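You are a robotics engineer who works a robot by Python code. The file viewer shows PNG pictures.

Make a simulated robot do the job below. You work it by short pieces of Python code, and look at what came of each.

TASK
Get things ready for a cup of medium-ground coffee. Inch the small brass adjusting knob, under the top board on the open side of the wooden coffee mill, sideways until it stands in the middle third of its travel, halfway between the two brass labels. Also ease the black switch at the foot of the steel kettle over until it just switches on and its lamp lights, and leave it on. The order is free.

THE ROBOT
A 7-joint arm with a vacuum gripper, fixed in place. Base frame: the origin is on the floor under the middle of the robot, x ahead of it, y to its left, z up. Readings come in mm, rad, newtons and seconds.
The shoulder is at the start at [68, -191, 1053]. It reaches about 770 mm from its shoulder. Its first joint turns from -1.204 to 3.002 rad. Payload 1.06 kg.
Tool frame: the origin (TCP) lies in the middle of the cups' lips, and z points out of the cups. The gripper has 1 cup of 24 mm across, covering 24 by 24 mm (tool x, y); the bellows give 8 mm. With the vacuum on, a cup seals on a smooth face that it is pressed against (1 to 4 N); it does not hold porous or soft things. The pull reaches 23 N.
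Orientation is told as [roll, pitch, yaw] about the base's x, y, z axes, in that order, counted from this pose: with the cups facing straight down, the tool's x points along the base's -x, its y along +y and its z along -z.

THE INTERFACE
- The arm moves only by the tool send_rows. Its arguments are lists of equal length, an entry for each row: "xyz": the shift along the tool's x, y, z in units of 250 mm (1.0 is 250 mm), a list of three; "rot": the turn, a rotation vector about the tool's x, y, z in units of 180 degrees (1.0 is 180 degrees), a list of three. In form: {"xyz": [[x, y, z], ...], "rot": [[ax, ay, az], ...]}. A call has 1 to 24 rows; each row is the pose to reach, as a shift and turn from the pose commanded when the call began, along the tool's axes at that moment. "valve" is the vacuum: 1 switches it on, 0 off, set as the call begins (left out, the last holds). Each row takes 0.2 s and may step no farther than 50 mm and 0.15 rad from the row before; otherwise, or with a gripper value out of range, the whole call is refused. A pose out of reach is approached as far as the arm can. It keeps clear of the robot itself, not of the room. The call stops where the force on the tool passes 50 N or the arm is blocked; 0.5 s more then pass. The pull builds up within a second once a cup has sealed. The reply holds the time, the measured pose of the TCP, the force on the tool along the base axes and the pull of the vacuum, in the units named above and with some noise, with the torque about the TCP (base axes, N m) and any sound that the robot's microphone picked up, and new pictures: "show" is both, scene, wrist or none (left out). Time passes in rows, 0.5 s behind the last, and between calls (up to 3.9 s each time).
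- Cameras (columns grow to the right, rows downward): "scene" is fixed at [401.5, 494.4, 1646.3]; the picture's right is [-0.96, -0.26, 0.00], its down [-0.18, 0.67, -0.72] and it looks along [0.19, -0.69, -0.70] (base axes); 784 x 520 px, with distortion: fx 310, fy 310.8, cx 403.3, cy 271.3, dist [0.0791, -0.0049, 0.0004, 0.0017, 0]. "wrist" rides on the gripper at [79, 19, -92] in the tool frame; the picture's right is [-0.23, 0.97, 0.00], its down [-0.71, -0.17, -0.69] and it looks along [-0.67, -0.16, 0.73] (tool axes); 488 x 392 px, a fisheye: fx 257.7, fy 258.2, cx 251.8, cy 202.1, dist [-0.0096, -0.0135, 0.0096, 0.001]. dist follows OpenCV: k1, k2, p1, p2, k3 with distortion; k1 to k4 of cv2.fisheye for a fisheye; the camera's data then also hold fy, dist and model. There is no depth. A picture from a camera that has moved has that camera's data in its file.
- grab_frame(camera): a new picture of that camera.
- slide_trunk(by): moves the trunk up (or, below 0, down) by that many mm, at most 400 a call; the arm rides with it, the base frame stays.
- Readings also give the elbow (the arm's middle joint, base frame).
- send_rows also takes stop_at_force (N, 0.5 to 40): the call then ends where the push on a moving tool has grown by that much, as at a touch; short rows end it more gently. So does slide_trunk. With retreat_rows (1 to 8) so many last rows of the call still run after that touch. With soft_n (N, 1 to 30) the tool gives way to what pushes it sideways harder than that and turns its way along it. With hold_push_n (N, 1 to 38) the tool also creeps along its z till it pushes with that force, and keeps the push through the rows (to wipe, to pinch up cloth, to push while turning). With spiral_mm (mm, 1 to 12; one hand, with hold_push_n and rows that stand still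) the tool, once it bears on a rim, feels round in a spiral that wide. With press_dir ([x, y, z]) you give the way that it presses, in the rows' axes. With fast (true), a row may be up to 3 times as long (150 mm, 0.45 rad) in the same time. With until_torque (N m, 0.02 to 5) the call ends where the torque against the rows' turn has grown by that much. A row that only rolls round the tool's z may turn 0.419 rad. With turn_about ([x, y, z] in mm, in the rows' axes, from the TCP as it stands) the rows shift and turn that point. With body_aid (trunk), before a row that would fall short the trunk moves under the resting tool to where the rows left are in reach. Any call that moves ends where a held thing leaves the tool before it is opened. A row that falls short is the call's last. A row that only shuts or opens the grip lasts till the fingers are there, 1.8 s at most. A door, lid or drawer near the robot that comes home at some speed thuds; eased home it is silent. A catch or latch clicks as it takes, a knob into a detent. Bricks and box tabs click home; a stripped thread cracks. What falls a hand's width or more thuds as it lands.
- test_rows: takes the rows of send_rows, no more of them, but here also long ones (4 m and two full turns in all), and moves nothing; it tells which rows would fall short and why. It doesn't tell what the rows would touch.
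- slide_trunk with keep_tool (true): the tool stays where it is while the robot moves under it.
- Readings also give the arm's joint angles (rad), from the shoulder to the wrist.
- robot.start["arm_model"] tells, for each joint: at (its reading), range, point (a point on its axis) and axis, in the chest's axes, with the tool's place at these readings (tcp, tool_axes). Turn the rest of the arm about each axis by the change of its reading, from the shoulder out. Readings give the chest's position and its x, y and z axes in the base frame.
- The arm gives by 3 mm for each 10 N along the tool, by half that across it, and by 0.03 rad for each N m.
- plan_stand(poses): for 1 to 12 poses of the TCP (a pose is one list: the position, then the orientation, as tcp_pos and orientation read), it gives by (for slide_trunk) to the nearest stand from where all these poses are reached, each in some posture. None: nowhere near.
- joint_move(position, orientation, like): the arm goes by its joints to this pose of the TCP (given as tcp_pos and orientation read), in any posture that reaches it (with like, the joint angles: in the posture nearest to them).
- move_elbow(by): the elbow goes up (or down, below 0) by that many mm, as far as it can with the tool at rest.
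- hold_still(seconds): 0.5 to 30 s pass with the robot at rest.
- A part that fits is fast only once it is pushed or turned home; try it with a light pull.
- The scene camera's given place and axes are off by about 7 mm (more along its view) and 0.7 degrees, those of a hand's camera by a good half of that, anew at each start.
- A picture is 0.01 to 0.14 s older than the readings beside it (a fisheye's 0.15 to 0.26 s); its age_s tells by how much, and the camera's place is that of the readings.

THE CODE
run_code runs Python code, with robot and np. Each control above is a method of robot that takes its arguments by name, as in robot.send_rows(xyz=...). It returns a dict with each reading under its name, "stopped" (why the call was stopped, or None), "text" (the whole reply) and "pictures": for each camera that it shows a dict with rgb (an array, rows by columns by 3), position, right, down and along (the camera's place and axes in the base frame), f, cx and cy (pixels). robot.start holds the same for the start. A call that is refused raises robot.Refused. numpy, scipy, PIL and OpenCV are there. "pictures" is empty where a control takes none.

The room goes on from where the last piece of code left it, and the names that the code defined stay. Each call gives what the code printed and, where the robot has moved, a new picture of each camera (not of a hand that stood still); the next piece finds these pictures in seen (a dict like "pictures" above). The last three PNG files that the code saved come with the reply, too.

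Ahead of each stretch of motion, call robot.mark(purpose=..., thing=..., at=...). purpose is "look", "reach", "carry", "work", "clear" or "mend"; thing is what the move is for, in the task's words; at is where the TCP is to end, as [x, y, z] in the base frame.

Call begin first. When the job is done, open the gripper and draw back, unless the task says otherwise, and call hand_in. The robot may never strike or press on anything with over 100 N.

Request:
begin()

```text
The code runs in /workdir/runs/start0.
time_s: 0.0
tcp_pos: [196.3, -274.2, 1227.7]
orientation: [0.001, -0.003, -0.003]
contact_force: [-0.3, 0.9, 0.4]
moment: [-0.01, -0.01, -0.03]
pull: 0.0
joint angles: [1.045, 2.456, 0.14, 1.772, -0.55, 2.011, -2.882]
elbow: [-26.4, -380.5, 1272.2]
trunk travel left (down, up): [-348.0, 145.0]
chest position: [50.8, -0.7, 1061.4]
chest axes: [[0.8674, 0.0003, -0.4976], [-0.0004, 1.0, 0.0], [0.4976, 0.0002, 0.8674]]
at 0 s; pictures: scene, wrist
```

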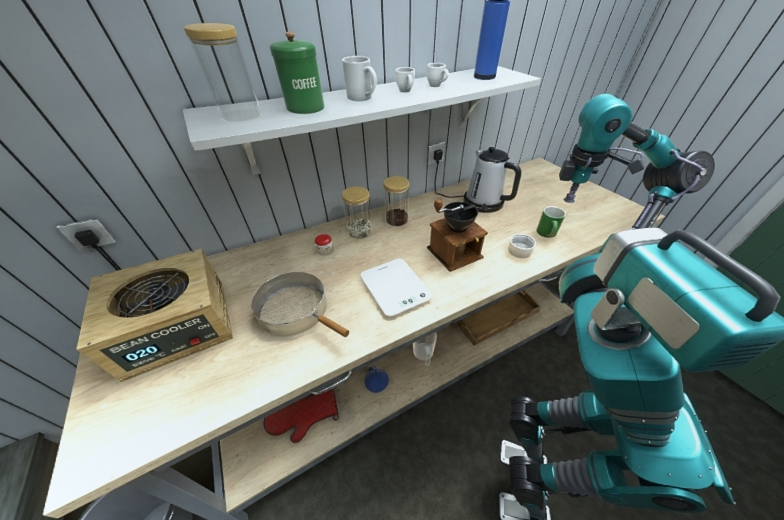

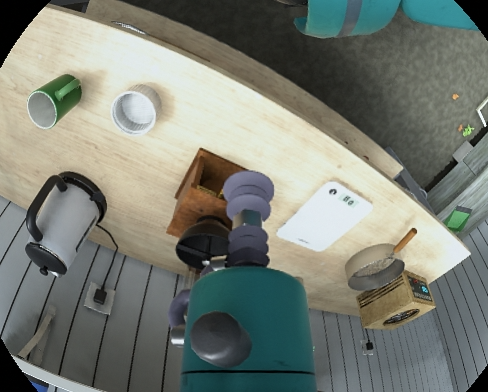

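```python
import cv2, json
from PIL import Image
print({k:v for k,v in robot.start.items() if k not in('pictures',)})
for n,p in robot.start['pictures'].items():
    print(n,{k:v for k,v in p.items() if k!='rgb'})
def crop(p,x0,y0,x1,y1,s,name):
    im=Image.fromarray(p['rgb'].astype(np.uint8)).crop((x0,y0,x1,y1)).resize(((x1-x0)*s,(y1-y0)*s),Image.BICUBIC)
    im.save(name)
S0=robot.start['pictures']['scene'];W0=robot.start['pictures']['wrist']
crop(S0,410,130,570,280,6,'a.png')
crop(W0,0,130,280,310,4,'b.png')
```

```text
{'stopped': None, 'text': 'time_s: 0.0\ntcp_pos: [196.3, -274.2, 1227.7]\norientation: [0.001, -0.003, -0.003]\ncontact_force: [-0.3, 0.9, 0.4]\nmoment: [-0.01, -0.01, -0.03]\npull: 0.0\njoint angles: [1.045, 2.456, 0.14, 1.772, -0.55, 2.011, -2.882]\nelbow: [-26.4, -380.5, 1272.2]\ntrunk travel left (down, up): [-348.0, 145.0]\nchest position: [50.8, -0.7, 1061.4]\nchest axes: [[0.8674, 0.0003, -0.4976], [-0.0004, 1.0, 0.0], [0.4976, 0.0002, 0.8674]]', 'time_s': 0.0, 'tcp_pos': [196.3, -274.2, 1227.7], 'orientation': [0.001, -0.003, -0.003], 'contact_force': [-0.3, 0.9, 0.4], 'moment': [-0.01, -0.01, -0.03], 'pull': 0.0, 'joint angles': [1.045, 2.456, 0.14, 1.772, -0.55, 2.011, -2.882], 'elbow': [-26.4, -380.5, 1272.2], 'trunk travel left (down, up)': [-348.0, 145.0], 'chest position': [50.8, -0.7, 1061.4], 'chest axes': [[0.8674, 0.0003, -0.4976], [-0.0004, 1.0, 0.0], [0.4976, 0.0002, 0.8674]], 'arm_model': {'at': [1.04528, 2.45533, 0.13928, 1.77116, -0.55048, 2.00992, -2.88084], 'range': [[-1.15192, 2.96706], [-0.40143, 2.56563], [-2.56563, 2.56563], [0.03491, 2.51327], [-2.86234, 2.86234], [-2.00713, 2.00713], [-3.00197, 3.00197]], 'point': [[20.0, -124.4, 0.0], [20.0, -191.4, 0.0], [-40.6, -248.8, 35.1], [-169.8, -379.4, 142.9], [-137.6, -376.0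, 230.8], [-47.6, -274.8, 375.7], [-20.1, -274.8, 328.1]], 'axis': [[0.0, -1.0, 0.0], [-0.5016, 0.0, -0.8651], [-0.6693, -0.6336, 0.3881], [-0.6125, 0.7661, 0.1946], [0.5454, 0.2314, 0.8056], [-0.2228, 0.9666, -0.1268], [0.4994, 0.0014, -0.8664]], 'slides': [False, False, False, False, False, False, False], 'tcp': [43.8, -274.6, 217.2], 'tool_axes': [[-0.8664, 0.0016, -0.4994], [0.0007, 1.0, 0.002], [0.4994, 0.0014, -0.8664]]}}
scene {'position': array([ 401.5,  494.4, 1646.3]), 'right': array([-0.9648, -0.263 ,  0.    ]), 'down': array([-0.1834,  0.6729, -0.7166]), 'along': array([ 0.1884, -0.6914, -0.6975]), 'f': 310.0, 'cx': 403.3, 'cy': 271.3, 'fy': 310.8, 'dist': array([ 0.0791, -0.0049,  0.0004,  0.0017,  0.    ]), 'model': 'radial', 'age_s': 0.095}
wrist {'position': array([ 118.2, -255.5, 1320.4]), 'right': array([0.2366, 0.9717, 0.0022]), 'down': array([ 0.7074, -0.1738,  0.6852]), 'along': array([ 0.666 , -0.1605, -0.7285]), 'f': 257.7, 'cx': 251.8, 'cy': 202.1, 'fy': 258.2, 'dist': array([-0.0096, -0.0135,  0.0096,  0.001 ]), 'model': 'fisheye', 'age_s': 0.162}
at 0 s; pictures: a.png, b.png
```

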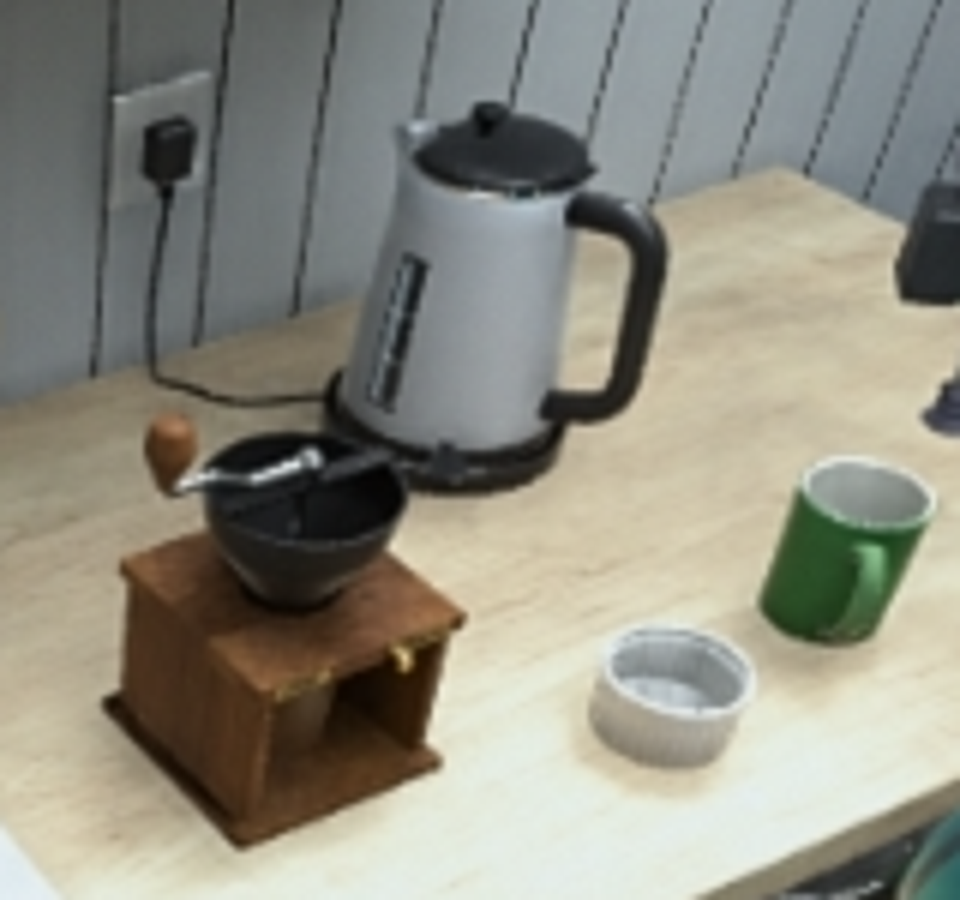

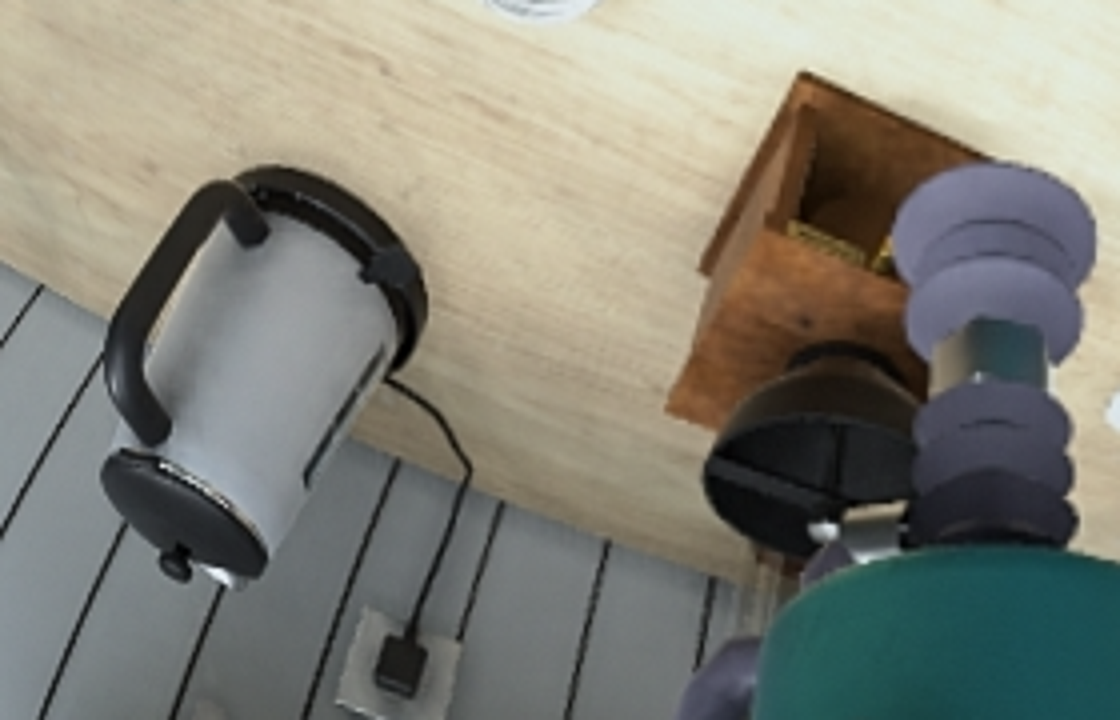

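```python
from scipy.spatial.transform import Rotation as Rot
def K(p): return np.array([[p['f'],0,p['cx']],[0,p['fy'],p['cy']],[0,0,1.]])
def CR(p):
    M=np.array([p['right'],p['down'],p['along']],float)
    u,s,vt=np.linalg.svd(M); return u@vt
def ray(p,u,v):
    pt=np.array([[[u,v]]],float)
    if p['model']=='fisheye':
        xd=(u-p['cx'])/p['f'];yd=(v-p['cy'])/p['fy'];td=np.hypot(xd,yd);k=p['dist'];t=td
        for i in range(30): t=td/(1+k[0]*t**2+k[1]*t**4+k[2]*t**6+k[3]*t**8)
        d=np.array([np.sin(t)*xd/max(td,1e-9),np.sin(t)*yd/max(td,1e-9),np.cos(t)])
    else:
        q=cv2.undistortPointsIter(pt,K(p),np.array(p['dist'],float),None,None,(3,100,1e-9))[0,0]; d=np.array([q[0],q[1],1.])
    d=CR(p).T@d
    return np.array(p['position'],float),d/np.linalg.norm(d)
def proj(p,X):
    X=np.atleast_2d(np.array(X,float)); c=(X-p['position'])@CR(p).T
    if p['model']=='fisheye':
        r=np.hypot(c[:,0],c[:,1]);t=np.arctan2(r,c[:,2]);k=p['dist'];td=t*(1+k[0]*t**2+k[1]*t**4+k[2]*t**6+k[3]*t**8)
        return np.c_[p['cx']+p['f']*td*c[:,0]/r,p['cy']+p['fy']*td*c[:,1]/r]
    return cv2.projectPoints(c,np.zeros(3),np.zeros(3),K(p),np.array(p['dist'],float))[0][:,0]
def tri(*obs):
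    A=np.zeros((3,3));b=np.zeros(3);rs=[ray(*o) for o in obs]
    for o,d in rs:
        P=np.eye(3)-np.outer(d,d);A+=P;b+=P@o
    X=np.linalg.solve(A,b)
    return X.round(1),[round(float(np.linalg.norm(np.cross(X-o,d))),1) for o,d in rs]
def onz(p,u,v,z):
    o,d=ray(p,u,v); return (o+d*(z-o[2])/d[2]).round(1)
def avg(cam,n=8):
    ps=[robot.grab_frame(camera=cam)['pictures'][cam] for i in range(n)]
    p=dict(ps[-1]);p['rgb']=np.mean([q['rgb'].astype(float) for q in ps],0)
    for k in('position','right','down','along'): p[k]=np.mean([q[k] for q in ps],0)
    return p
def crop(p,x0,y0,x1,y1,s,name,g=1.0,pts=None,grid=10):
    a=255*(np.clip(p['rgb'],0,255)/255.)**g
    a=a[y0:y1,x0:x1].astype(np.float32)
    a=np.clip(cv2.resize(a,None,fx=s,fy=s,interpolation=cv2.INTER_CUBIC),0,255).astype(np.uint8).copy()
    if grid:
        for x in range((x0//grid+1)*grid,x1,grid):
            X=int((x-x0+.5)*s);cv2.line(a,(X,0),(X,8),(255,0,0),1);cv2.putText(a,str(x),(X-12,20),0,.38,(255,0,0),1)
        for y in range((y0//grid+1)*grid,y1,grid):
            Y=int((y-y0+.5)*s);cv2.line(a,(0,Y),(8,Y),(255,0,0),1);cv2.putText(a,str(y),(10,Y+4),0,.38,(255,0,0),1)
    if pts is not None:
        for u,v in pts: cv2.circle(a,(int((u-x0+.5)*s),int((v-y0+.5)*s)),2,(0,255,255),-1)
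    Image.fromarray(a).save(name)
S1=avg('scene');W1=avg('wrist')
crop(S1,420,190,510,280,11,'a.png',.7)
crop(W1,155,138,255,248,9,'b.png',.7)
crop(W1,15,160,125,285,8,'c.png',.6)
print(robot.grab_frame(camera='scene')['text'])
```

```text
taken
at 0 s; pictures: a.png, b.png, c.png
```

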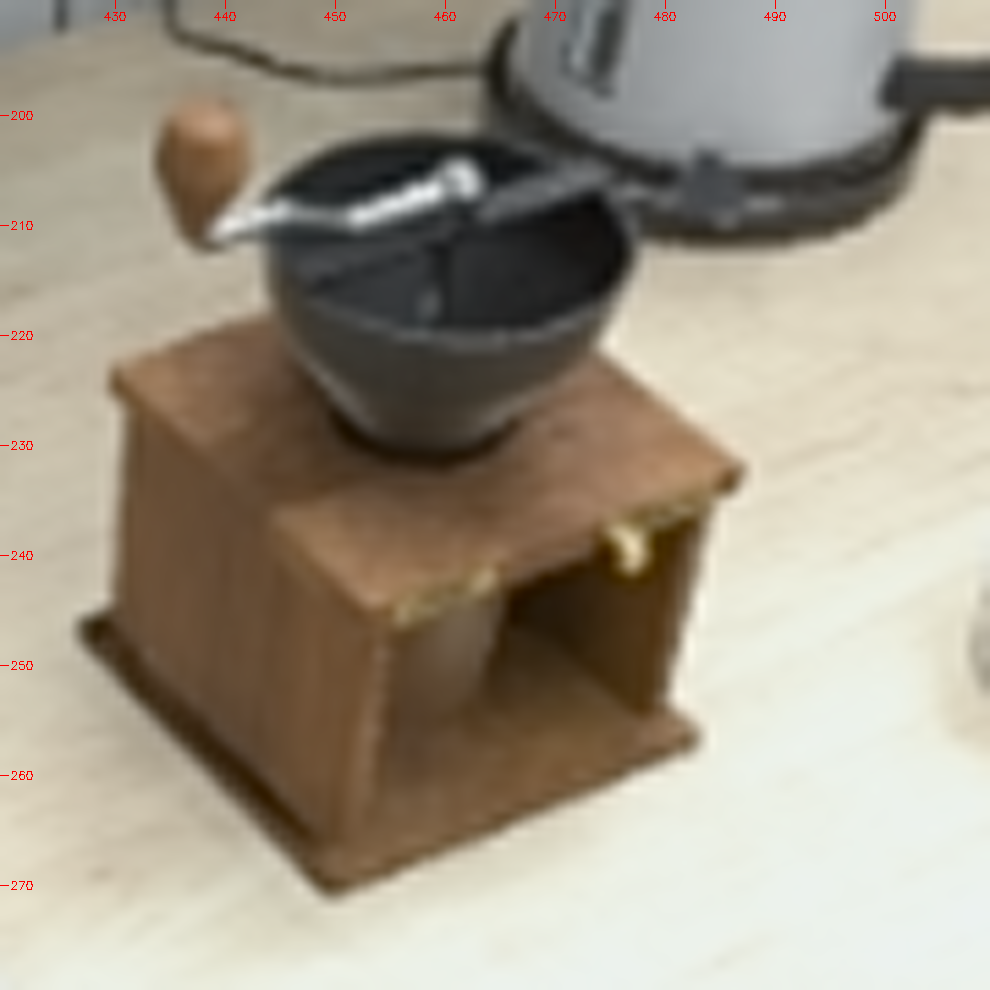

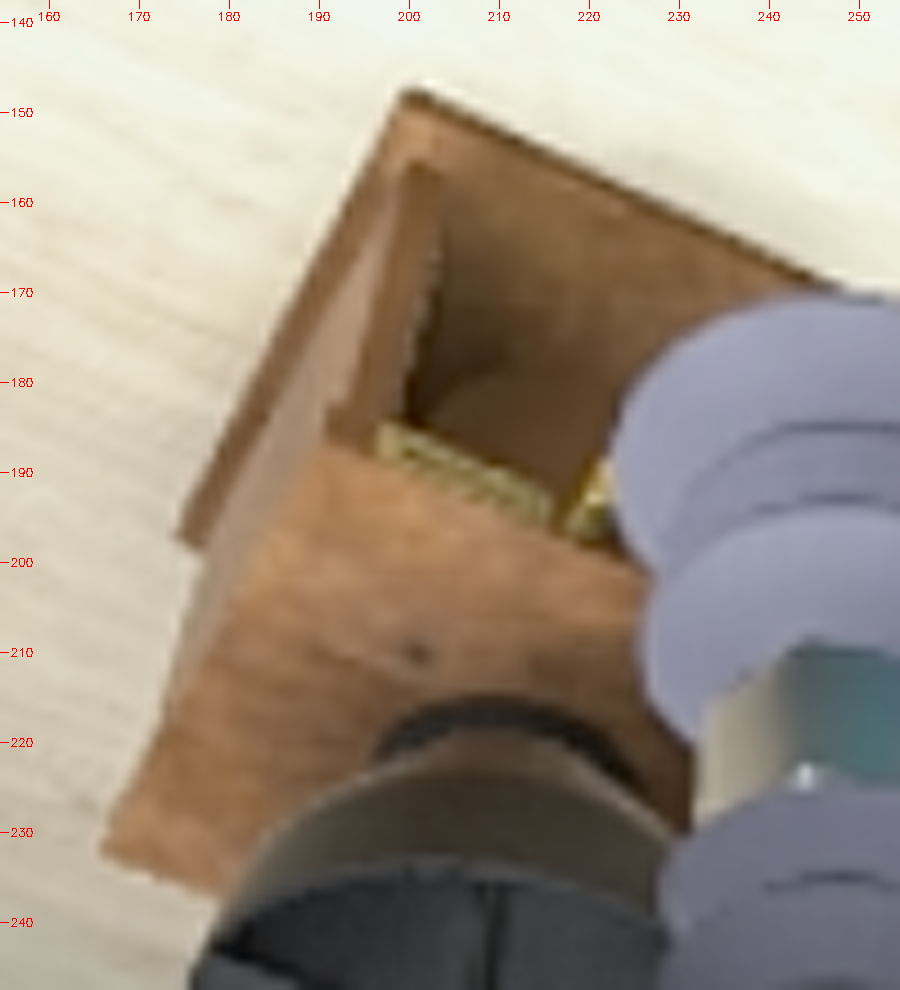

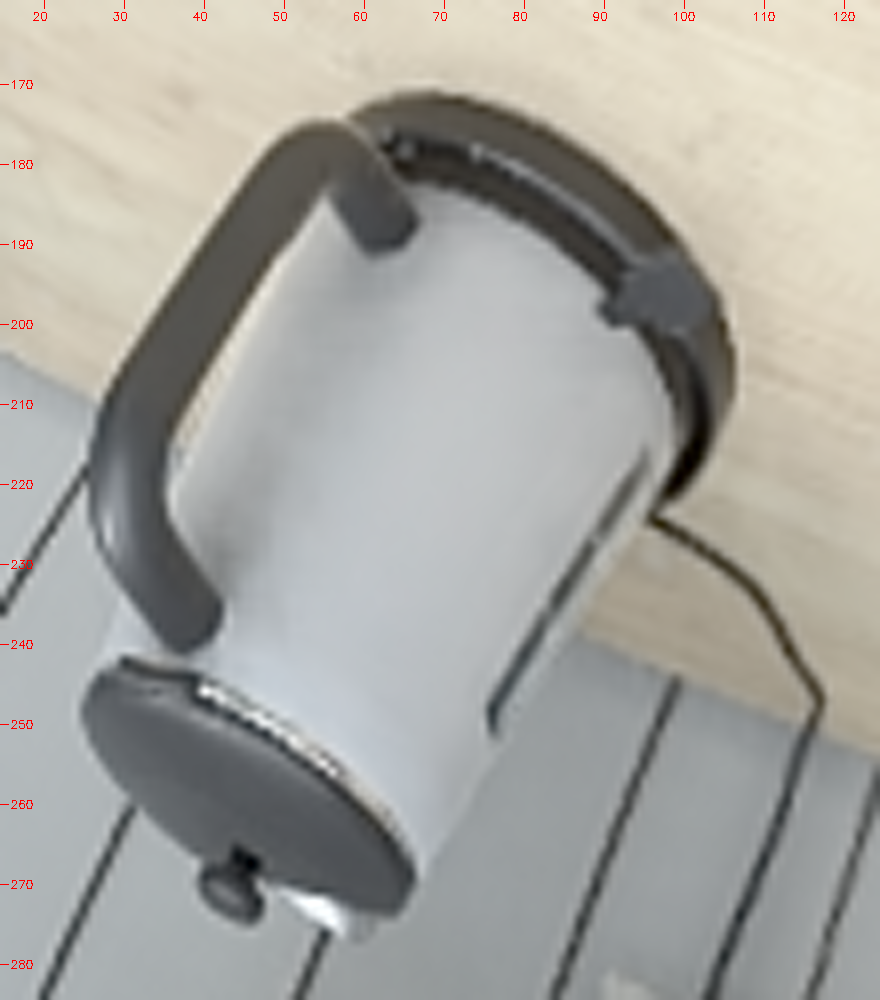

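```python
pairs={'base FR top':((483,256.3),(200,149)),'top FR top':((487.3,232),(190.7,186.5)),'knob':((476.8,239.5),(222,191)),
'switch':((484.5,207),(97,196.5)),'lidknob':((491.5,149),(43.5,271.5)),'plug':((438,155),(99.5,296.5)),'axle':((461.5,205.5),(206,262)),'handle low':((501,197),(62,188)),
'ramekin':((523,242),(134,112)),'mug':((554.5,212),(41,109))}
for k,(a,b) in pairs.items(): print(k,tri((S1,*a),(W1,*b)))
crop(S1,455,135,535,225,11,'a.png',.55)
crop(S1,540,80,730,250,5,'b.png',.8,grid=20)
```

```text
base FR top (array([ 347. , -414.5,  887.1]), [2.9, 2.9])
top FR top (array([ 351.9, -414.4,  997.2]), [3.0, 3.0])
knob (array([ 381.1, -370.1,  990.7]), [1.4, 1.4])
switch (array([ 371.1, -686.7,  925.9]), [3.8, 3.8])
lidknob (array([ 389.1, -783.3, 1123.7]), [1.5, 1.5])
plug (array([ 603.7, -814.3, 1063.7]), [1.1, 1.1])
axle (array([ 450.3, -414.8, 1083.1]), [0.3, 0.3])
handle low (array([ 311.2, -758.3,  940.5]), [3.9, 3.9])
ramekin (array([ 218.9, -487.4,  924.9]), [4.2, 4.2])
mug (array([ 123.6, -625.6,  981.3]), [5.4, 5.4])
at 0 s; pictures: a.png, b.png
```

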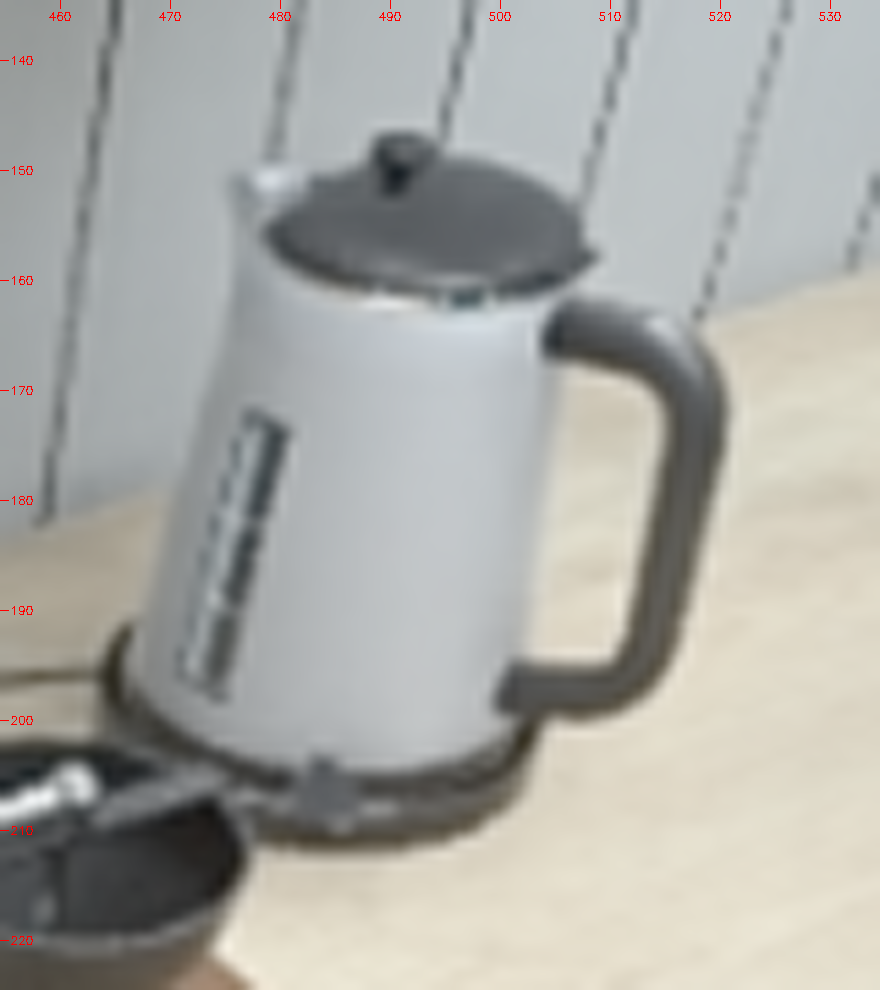

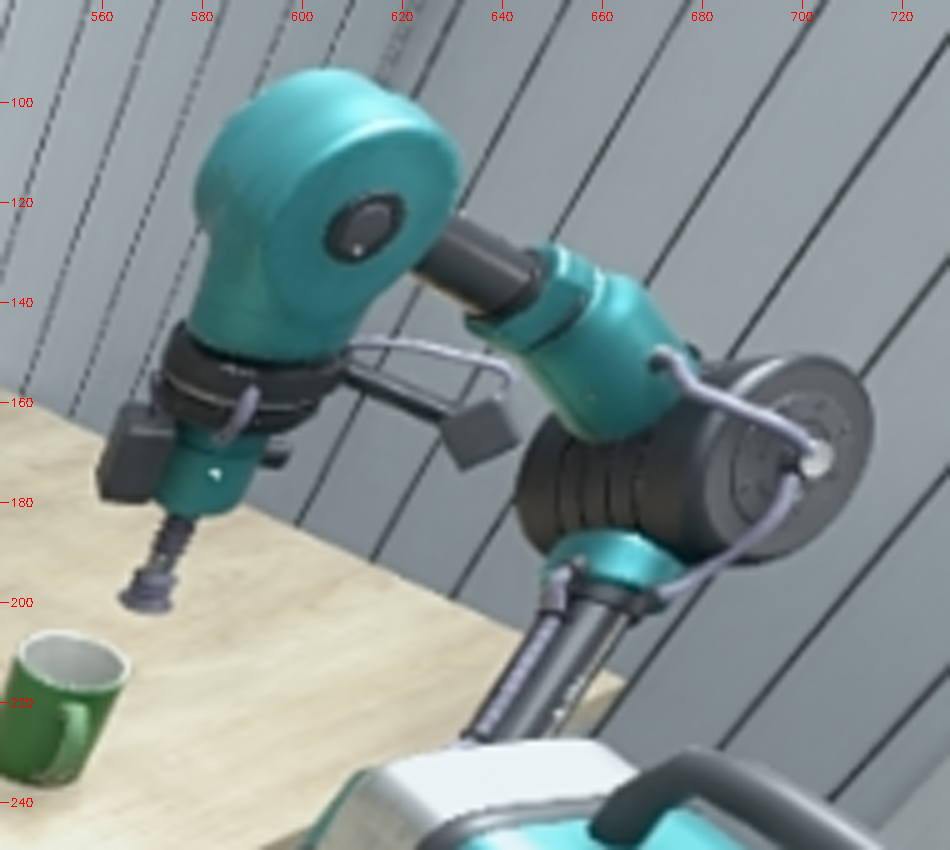

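```python
for n,(u,v) in dict(FL=(453.5,245),FR=(487.3,232),BL=(429.5,223.5)).items(): print('top',n,onz(S1,u,v,997))
for n,(u,v) in dict(FL=(449.7,269.5),FR=(483,256.3),BL=(426.5,246)).items(): print('base',n,onz(S1,u,v,887))
print('w top',onz(W1,190.7,186.5,997),onz(W1,165.7,232.3,997),onz(W1,226,201,997))
print('w base',onz(W1,200,149,887),onz(W1,174,197.5,887),onz(W1,246,170,887))
print('tcp in scene',proj(S1,robot.start['tcp_pos']), 'wrist',proj(W1,robot.start['tcp_pos']))
T=np.array(robot.start['tcp_pos'])
pts=[T+[0,0,h] for h in range(0,240,20)]+[W1['position']]
crop(S1,540,80,660,215,7,'a.png',.8,pts=proj(S1,pts))
crop(W1,150,150,350,392,4,'b.png',.8,pts=proj(W1,[T+[0,0,h] for h in range(0,120,10)]),grid=20)
print('table edge',onz(S1,300,395,880),onz(S1,560,268,880),onz(S1,543,158,880),onz(S1,300,231,880))
print('kettle base', [onz(W1,*q,900) for q in [(60,175.5),(70,175),(80,178.5),(90,187),(104,207),(100,220)]])
```

```text
top FL [ 450.6 -311.5  997. ]
top FR [ 350.4 -410.3  997. ]
top BL [ 551.  -408.2  997. ]
base FL [ 451.3 -310.   887. ]
base FR [ 345.2 -411.2  887. ]
base BL [ 557.4 -415.2  887. ]
w top [ 355.2 -416.9  997. ] [ 453.9 -516.6  997. ] [ 400.8 -369.3  997. ]
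w base [ 349.9 -416.6  887. ] [ 456.7 -524.4  887. ] [ 422.8 -341.1  887. ]
tcp in scene [[565.59588738 198.36967643]] wrist [[252.01603279 191.54832996]]
table edge [740.8 225.7 880. ] [  82.7 -425.9  880. ] [  107.9 -1315.9   880. ] [1073.7 -380.4  880. ]
kettle base [array([ 299.2, -793.3,  900. ]), array([ 308.5, -758. ,  900. ]), array([ 327.3, -733.6,  900. ]), array([ 358.8, -720.9,  900. ]), array([ 428.3, -723.1,  900. ]), array([ 468.4, -771.1,  900. ])]
at 0 s; pictures: a.png, b.png
```

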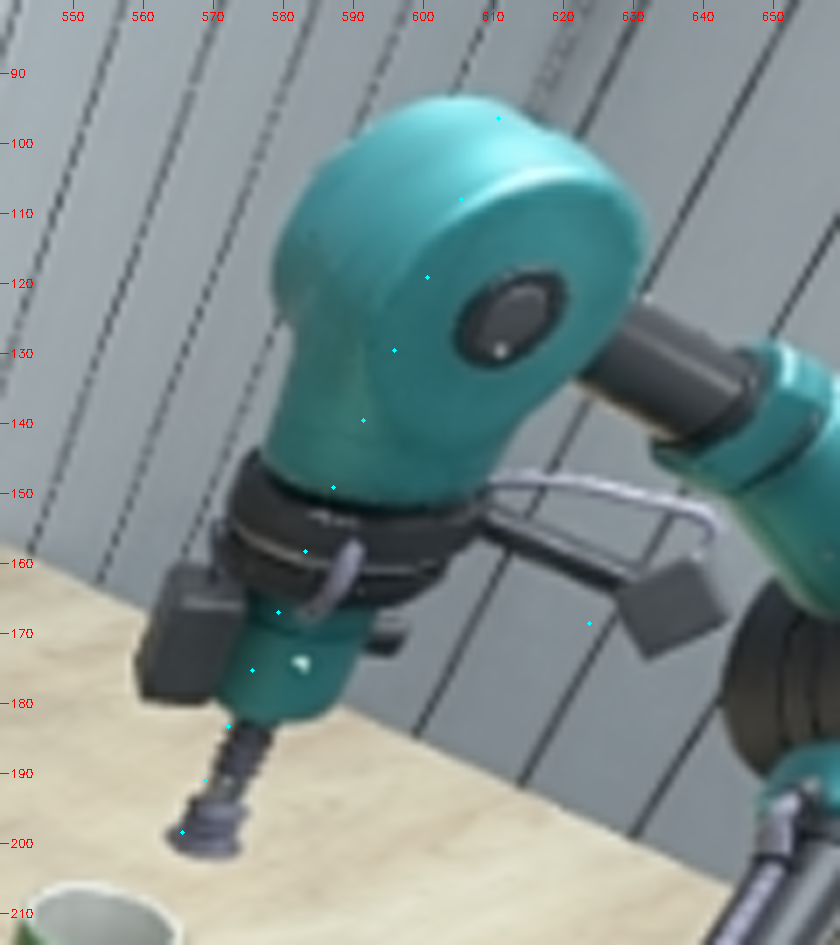

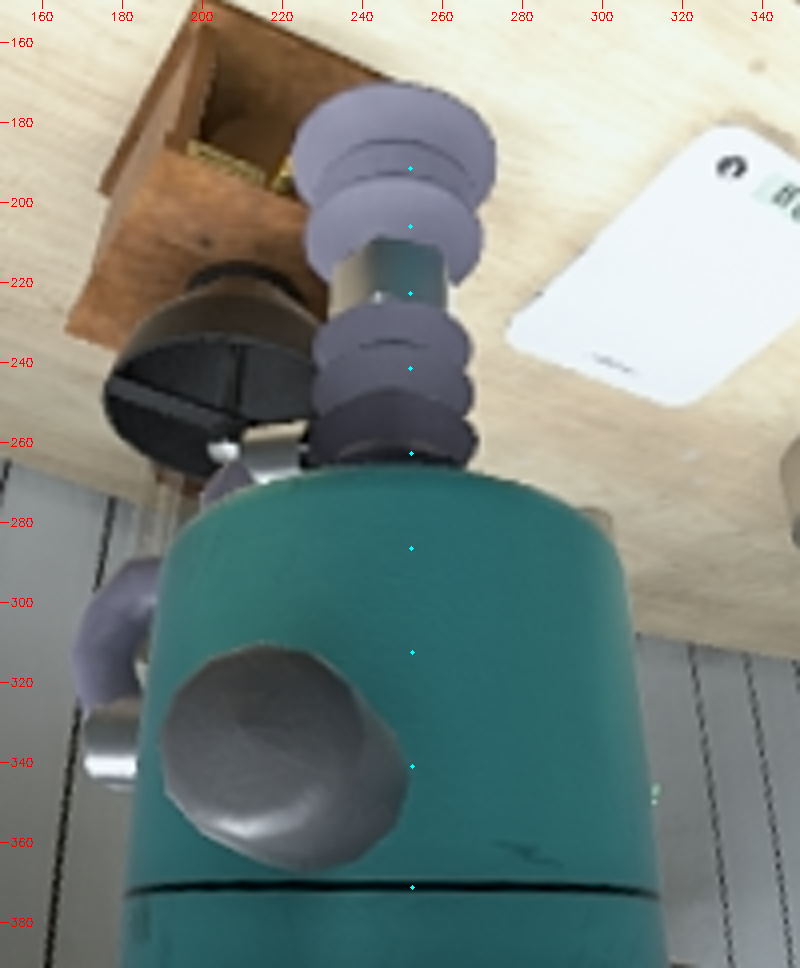

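```python
R0=np.diag([-1.,1,-1])
def Rof(r): return Rot.from_euler('xyz',r['orientation']).as_matrix()@R0
def ori(R): return Rot.from_matrix(R@R0.T).as_euler('xyz')
def unit(v): v=np.array(v,float); return v/np.linalg.norm(v)
def toolR(head,tilt,roll=-13.5):
    h=unit([head[0],head[1],0]);t=np.radians(tilt)
    z=h*np.sin(t)+np.array([0,0,-np.cos(t)]); x=-h*np.cos(t)+np.array([0,0,-np.sin(t)]); y=np.cross(z,x)
    return np.c_[x,y,z]@Rot.from_euler('z',roll,degrees=True).as_matrix()
def rows_from(P0,Ra,poses):
    return dict(xyz=[(Ra.T@(np.array(P)-P0)/250).tolist() for P,R in poses],rot=[(Rot.from_matrix(Ra.T@R).as_rotvec()/np.pi).tolist() for P,R in poses])
def path(P0,Ra,P1,Rb,n,via=None):
    rv=Rot.from_matrix(Ra.T@Rb).as_rotvec();out=[]
    P0=np.array(P0,float);P1=np.array(P1,float)
    ctrl=[P0]+([np.array(v,float) for v in via] if via is not None else [])+[P1]
    for i in range(1,n+1):
        t=i/n;s=0.5*t+0.5*(3*t*t-2*t**3)
        c=list(ctrl)
        while len(c)>1: c=[(1-s)*a+s*b for a,b in zip(c[:-1],c[1:])]
        out.append((c[0],Ra@Rot.from_rotvec(rv*s).as_matrix()))
    return out
last=robot.start
nrm=unit([-0.715,0.70,0]);lat=np.array([nrm[1],-nrm[0],0]);up=np.array([0,0,1.])
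FM=np.array([402,-365,997.])
P0=np.array(last['tcp_pos']);Ra=Rof(last)
for tilt in(35,45,55):
    Rb=toolR(-nrm,tilt)
    P1=FM+nrm*50+lat*-42+up*-5
    ps=path(P0,Ra,P1,Rb,12)+[(FM+nrm*10+lat*-42+up*-15,Rb),(FM+nrm*10+lat*-15+up*-15,Rb)]
    print(tilt,P1,ori(Rb),'cam',P1+Rb@[79,19,-92],'wrist',P1-Rb[:,2]*183)
    print(robot.test_rows(**rows_from(P0,Ra,ps))['text'])
Rk=toolR([0.15,-1],30)
print(robot.plan_stand(poses=[list(P1)+list(ori(toolR(-nrm,45))),[371,-687,926]+list(ori(Rk))]))
```

```text
35 [ 336.88986775 -360.03304133  992.        ] [-0.16202726 -0.59164657 -0.48969983] cam [ 251.64600994 -276.53155137 1020.75736221] wrist [ 261.88618463 -286.60286205 1141.9048241 ]
every row is in reach
45 [ 336.88986775 -360.03304133  992.        ] [-0.22933818 -0.75813629 -0.44748731] cam [ 249.37312023 -274.30634467  999.59949887] wrist [ 244.4250983  -269.50809222 1121.40054096]
every row is in reach
55 [ 336.88986775 -360.03304133  992.        ] [-0.32180563 -0.92151547 -0.3783907 ] cam [ 249.76008076 -274.68518714  978.21072861] wrist [ 229.77350721 -255.16387716 1096.96448785]
would fall short: row 12 (row 12: joint 2, 4 at its end (1 is at the shoulder); short by 7.0 mm and 0.035 rad; another posture of the arm reaches the last pose; with body_aid the robot looks for a place from which the rows are in reach)
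{'stopped': None, 'text': 'by: 0.0', 'by': 0.0, 'pictures': {}}
at 0 s; pictures: scene, wrist
```

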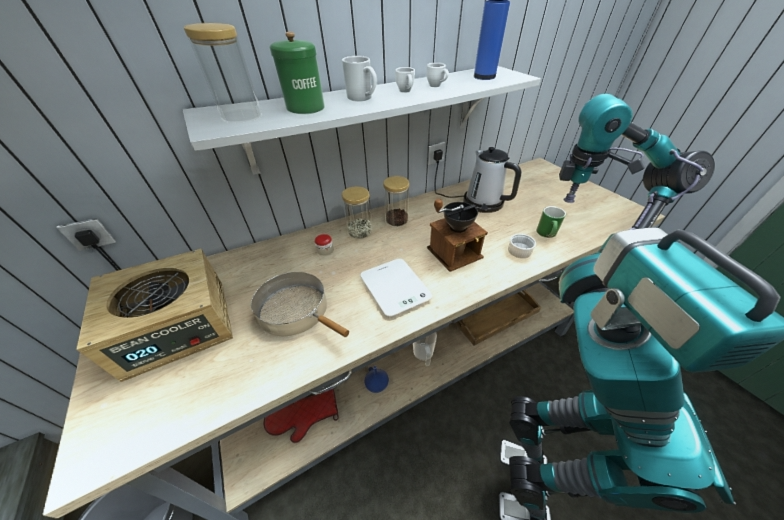

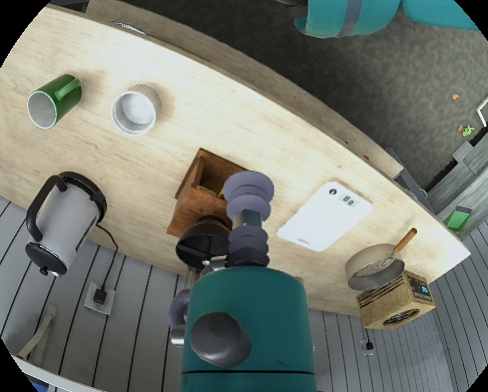

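```python
Rm=toolR(-nrm,42)
P1=FM+nrm*55+lat*-42+up*35
robot.mark(purpose='reach',thing='brass adjusting knob of the coffee mill',at=P1.round().tolist())
last=robot.send_rows(**rows_from(P0,Ra,path(P0,Ra,P1,Rm,12)),valve=0)
print(last['text'],P1,ori(Rm))
W2=avg('wrist');S2=avg('scene',4)
crop(W2,180,90,400,230,5,'a.png',.8)
```

```text
time_s: 2.9
tcp_pos: [332.8, -356.6, 1035.7]
orientation: [-0.206, -0.709, -0.46]
contact_force: [-0.4, 0.4, -1.0]
moment: [-0.02, 0.0, 0.03]
pull: 0.0
joint angles: [0.915, 2.21, -0.065, 2.33, -1.618, 1.309, -1.894]
elbow: [24.8, -437.6, 1227.8]
joints allow a turn about the tool's z of: [4.887, -1.047]
trunk travel left (down, up): [-348.0, 145.0]
chest position: [49.9, -0.4, 1062.9]
chest axes: [[0.8678, 0.0, -0.4968], [0.0, 1.0, 0.0], [0.4968, 0.0, 0.8678]] [ 333.31705543 -356.53518311 1032.        ] [-0.20717909 -0.70843018 -0.46232358]
at 3 s; pictures: scene, wrist, a.png
```

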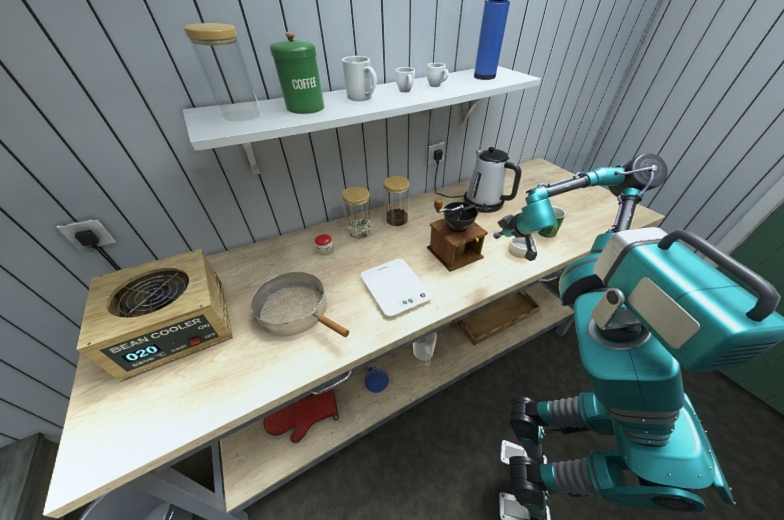

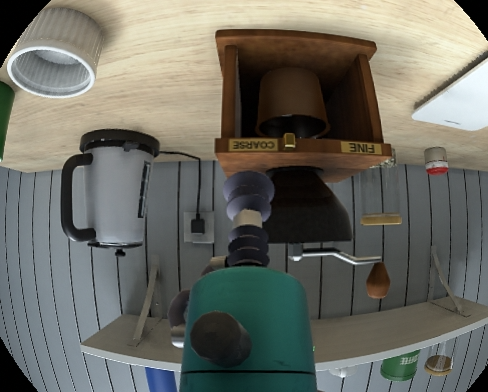

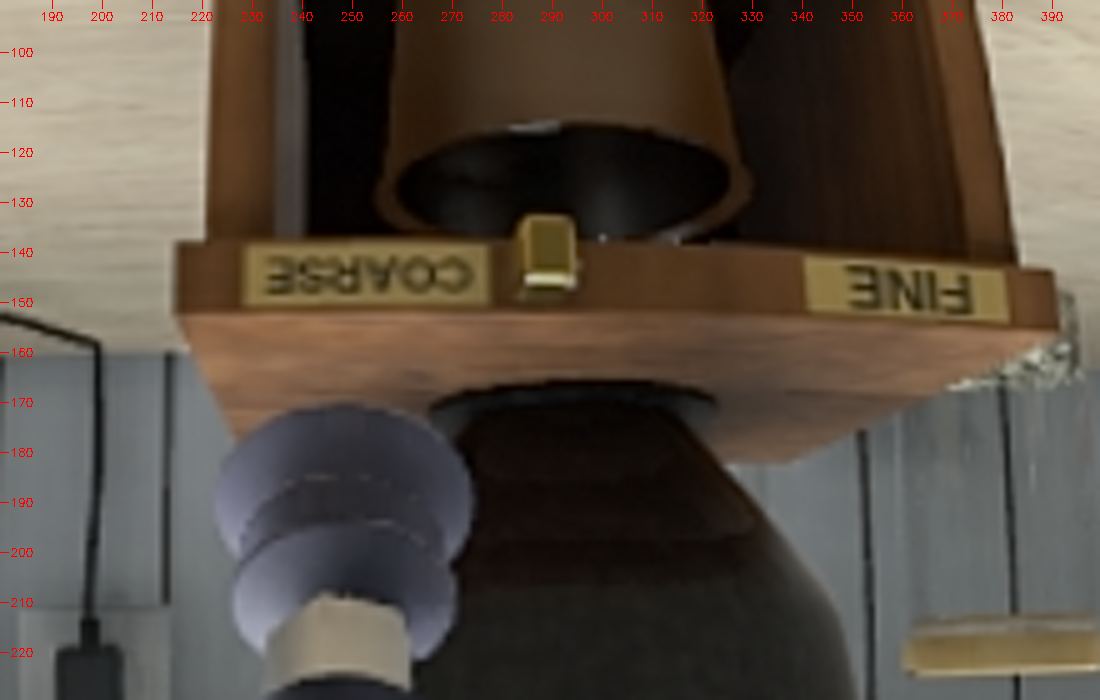

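```python
crop(W2,265,120,315,165,20,'a.png',.6,grid=5)
crop(W2,205,20,405,190,6,'b.png',.6)
crop(S2,440,195,545,275,10,'c.png',.7)
print(tri((W1,190.7,186.5),(W2,214.5,152)))
print(tri((W1,200,149),(W2,215.5,35)))
print(tri((S1,476.8,239.5),(W2,289.5,139)))
```

```text
(array([ 356.5, -417.3,  995.9]), [0.5, 0.5])
(array([ 349.5, -415.9,  888.7]), [0.4, 0.4])
(array([ 380.3, -366.8,  992.1]), [0.2, 0.2])
at 3 s; pictures: a.png, b.png, c.png
```

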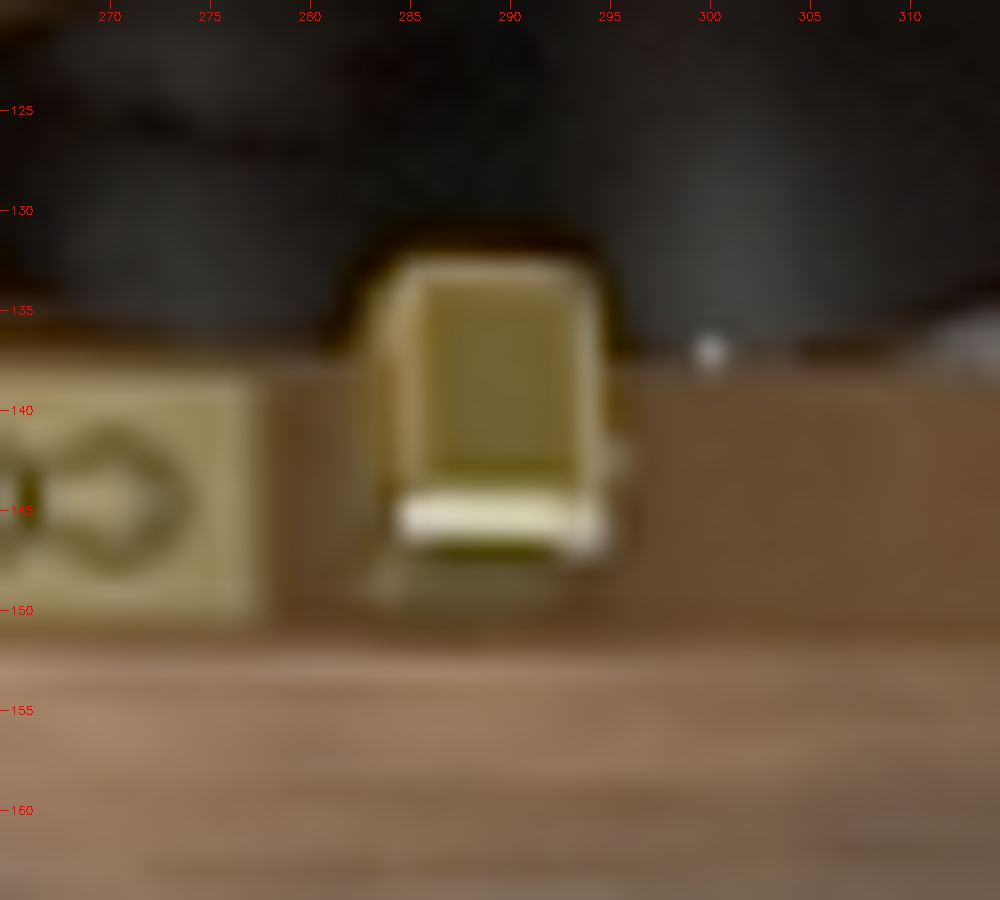

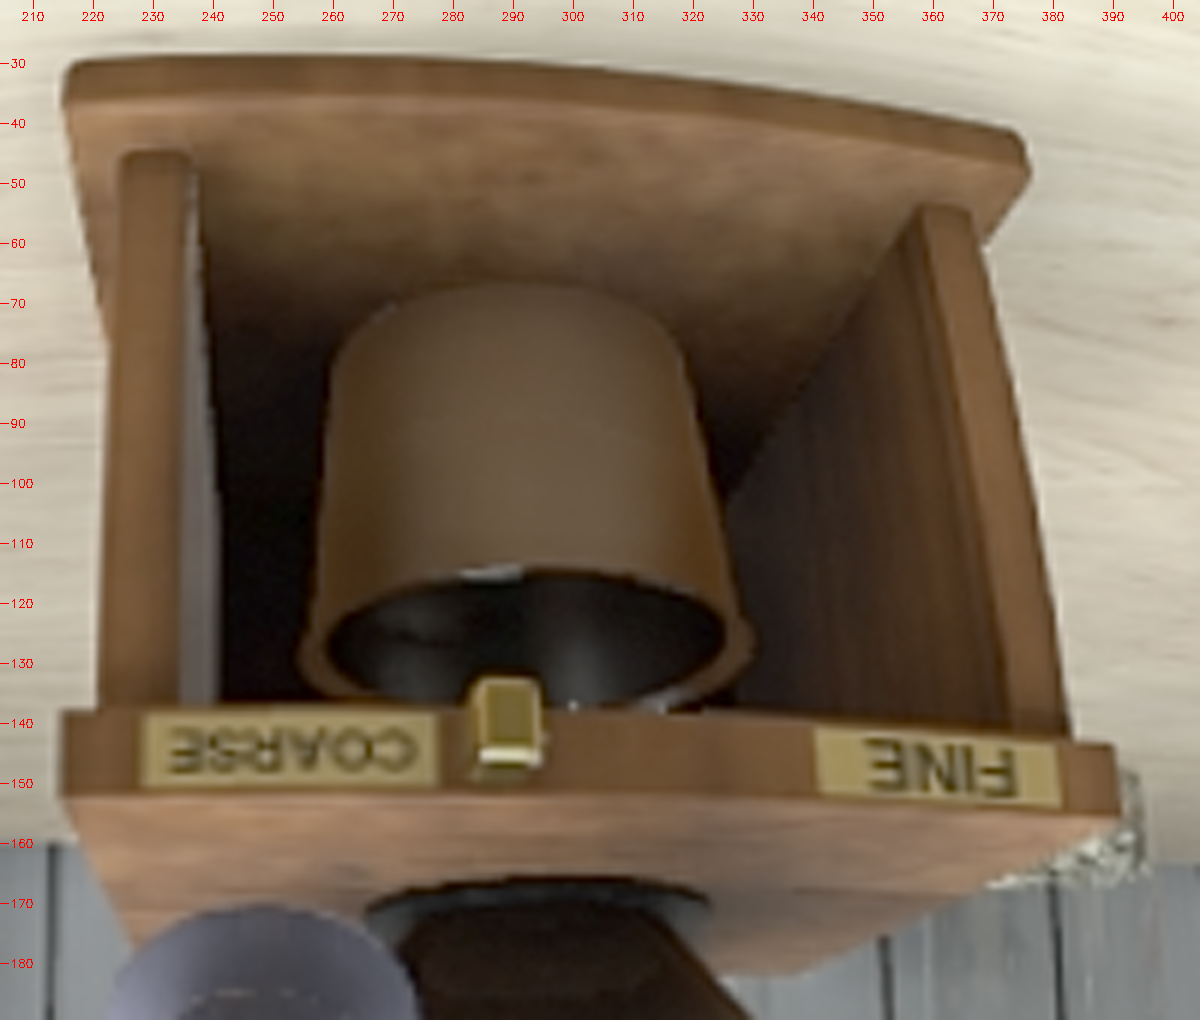

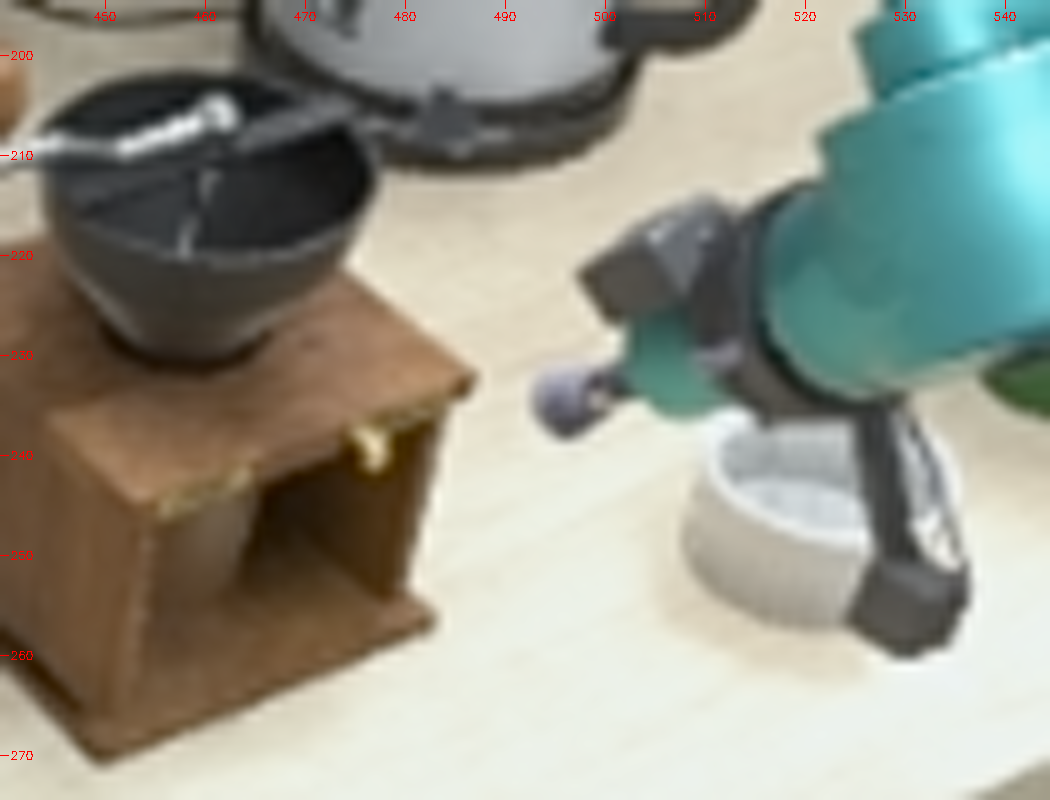

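```python
from scipy.optimize import least_squares
def corr(p,e):
    q=dict(p);C=CR(p);q['position']=np.array(p['position'],float)+C.T@e[:3]
    C2=Rot.from_rotvec(e[3:]).as_matrix().T@C
    q['right'],q['down'],q['along']=C2;return q
# wrist cam in tool frame
def intool(p,r):
    R=Rof(r);q=dict(p);q['position']=R.T@(p['position']-np.array(r['tcp_pos']))
    for k in('right','down','along'):q[k]=R.T@p[k]
    return q
WT=intool(W0,robot.start);print(WT['position'],intool(W2,last)['position'])
ang=np.linspace(0,2*np.pi,720);lip=np.c_[12*np.cos(ang),12*np.sin(ang),0*ang]
def lipbox(e):
    uv=proj(corr(WT,e),lip);return np.array([uv[:,0].min(),uv[:,0].max(),uv[:,1].min()])
print(lipbox(np.zeros(6)))
def millpt(m,o,l,z):
    n=np.array([np.cos(m[3]),np.sin(m[3]),0]);la=np.array([n[1],-n[0],0])
    return np.array(m[:3])+n*o+la*l+up*z
# m: cx,cy,ztop,yaw,a,b,th,H
def feats(m):
    a,b,th,H=m[4:8]
    return dict(tFR=millpt(m,a,-a,0),tFL=millpt(m,a,a,0),uFR=millpt(m,a,-a,-th),uFL=millpt(m,a,a,-th),tBR=millpt(m,-a,-a,0),tBL=millpt(m,-a,a,0),
      bFR=millpt(m,b,-b,-H),bFL=millpt(m,b,b,-H),bBR=millpt(m,-b,-b,-H),bBL=millpt(m,-b,b,-H),axle=millpt(m,0,0,m[8]),knob=millpt(m,*m[9:12]),
      lid=m[12:15],plug=m[15:18],tcp0=np.array(robot.start['tcp_pos']),tcp1=T1)
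T1=np.array(last['tcp_pos'])
OBS=[(S1,'tFR',487.3,231.8),(S1,'tFL',453.5,245),(S1,'tBL',429.3,223.3),(S1,'bFR',483.3,256.3),(S1,'bFL',449.7,269.5),(S1,'bBL',426.5,246),(S1,'axle',461.5,205.5),(S1,'knob',477.2,240),(S1,'lid',491.2,148.5),(S1,'plug',438,155),(S1,'tcp0',568.7,199.3),(S1,'tcp1',495.5,235),
(W1,'tFR',190.7,186.5),(W1,'uFR',191.2,182.5),(W1,'tBR',165.5,232.5),(W1,'bFR',199.5,149),(W1,'bBR',174,197.5),(W1,'axle',205.5,262),(W1,'lid',43.5,271.5),(W1,'plug',99.5,296.5),
(W2,'tFR',214.3,152.3),(W2,'uFR',214.6,138),(W2,'tFL',391.5,155.5),(W2,'uFL',390.2,143.7),(W2,'bFR',214.8,36.3),(W2,'bFL',376.7,47.8),(W2,'tBL',337,182),(W2,'axle',297,258),(W2,'knob',289.8,139),(W2,'lid',120,253),(W2,'plug',197.5,226)]
def res(x):
    ew,es,m=x[:6],x[6:12],x[12:];F=feats(m);r=[]
    for p,k,u,v in OBS:
        q=corr(p,ew if p['model']=='fisheye' else es)
        r+=list((proj(q,F[k])[0]-[u,v])/(1.2 if k in('axle','lid','plug') else .6))
    r+=list((lipbox(ew)-[222.7,273.8,170.3])/.5)
    r+=list(ew[:3]/2.5)+list(ew[3:]/.005)+list(es[:3]/6)+list(es[3:]/.009)
    return np.array(r)
x0=np.r_[np.zeros(12),451,-413,997,np.arctan2(nrm[1],nrm[0]),70,75,10,110,85,85,-15,-8,389,-783,1123,603,-814,1063]
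sol=least_squares(res,x0,x_scale='jac');x=sol.x;np.set_printoptions(suppress=True,precision=3)
sd=np.sqrt(np.diag(np.linalg.inv(sol.jac.T@sol.jac)))
print(x[:6],x[6:12],x[12:],sd[12:],sep='\n');print(sol.fun.round(1))
ew,es,m=x[:6],x[6:12],x[12:]
print(feats(m)['knob'])
def onplane(p,u,v,o):
    O,d=ray(corr(p,ew),u,v);n=np.array([np.cos(m[3]),np.sin(m[3]),0]);la=np.array([n[1],-n[0],0])
    X=O+d*(o-(O-m[:3])@n)/(d@n)-m[:3];return np.array([X@la,X[2]]).round(1)
print('labels',[onplane(W2,*q,m[4]) for q in[(228,144),(277.6,144),(340.7,146),(381.3,148)]])
print('knob',[onplane(W2,*q,m[9]) for q in[(284.5,139),(295,139),(290,132.3),(290,146)]])
```

```text
[ 77.87729718  18.558541   -92.91553766] [ 79.11774146  20.12606413 -89.8241311 ]
[226.82378099 277.20398085 171.15110843]
[ 1.572 -0.432  0.205 -0.007  0.001  0.005]
[ 0.431  0.04   3.074  0.003 -0.006 -0.004]
[ 458.652 -416.08   996.566    2.359   70.699   74.714   10.622  107.051
   86.682   84.93   -17.367   -4.949  403.717 -809.628 1115.469  618.3
 -828.82  1058.872]
[1.256 1.287 0.531 0.005 0.525 0.563 0.459 0.903 1.219 2.56  0.625 0.997
 2.861 6.896 2.182 5.177 7.922 2.851]
[-0.3  0.2 -0.3  0.   0.7 -0.3 -0.3 -0.8 -0.1  0.5  0.2  0.3 -0.3  0.3
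 -0.1  0.3 -0.7  0.2 -0.4  0.1 -0.1  0.6  1.1 -1.3 -0.4  0.1  0.5 -0.
  1.2 -0.  -0.9  0.8  0.3 -0.1  0.6  1.   0.1  0.1  0.2 -0.2 -0.3 -0.9
 -0.2  0.   0.2  1.1 -0.   0.  -0.  -0.7  0.1  0.3  0.2 -0.1 -1.5 -0.4
 -0.   0.1 -0.5  0.2 -0.4  0.2  0.8 -0.5 -0.2  0.6 -0.2  0.1 -1.5  0.3
  1.   0.1  0.   0.5  0.4 -0.6 -0.5]
[ 386.161 -368.543  991.617]
labels [array([-60.6,  -5.7]), array([-24.2,  -5.7]), array([24.8, -5.7]), array([61.3, -6.2])]
knob [array([-21. ,  -4.9]), array([-13.7,  -5.1]), array([-17. ,  -9.9]), array([-17.4,   0.1])]
at 3 s; pictures: none, as the robot has not moved
```

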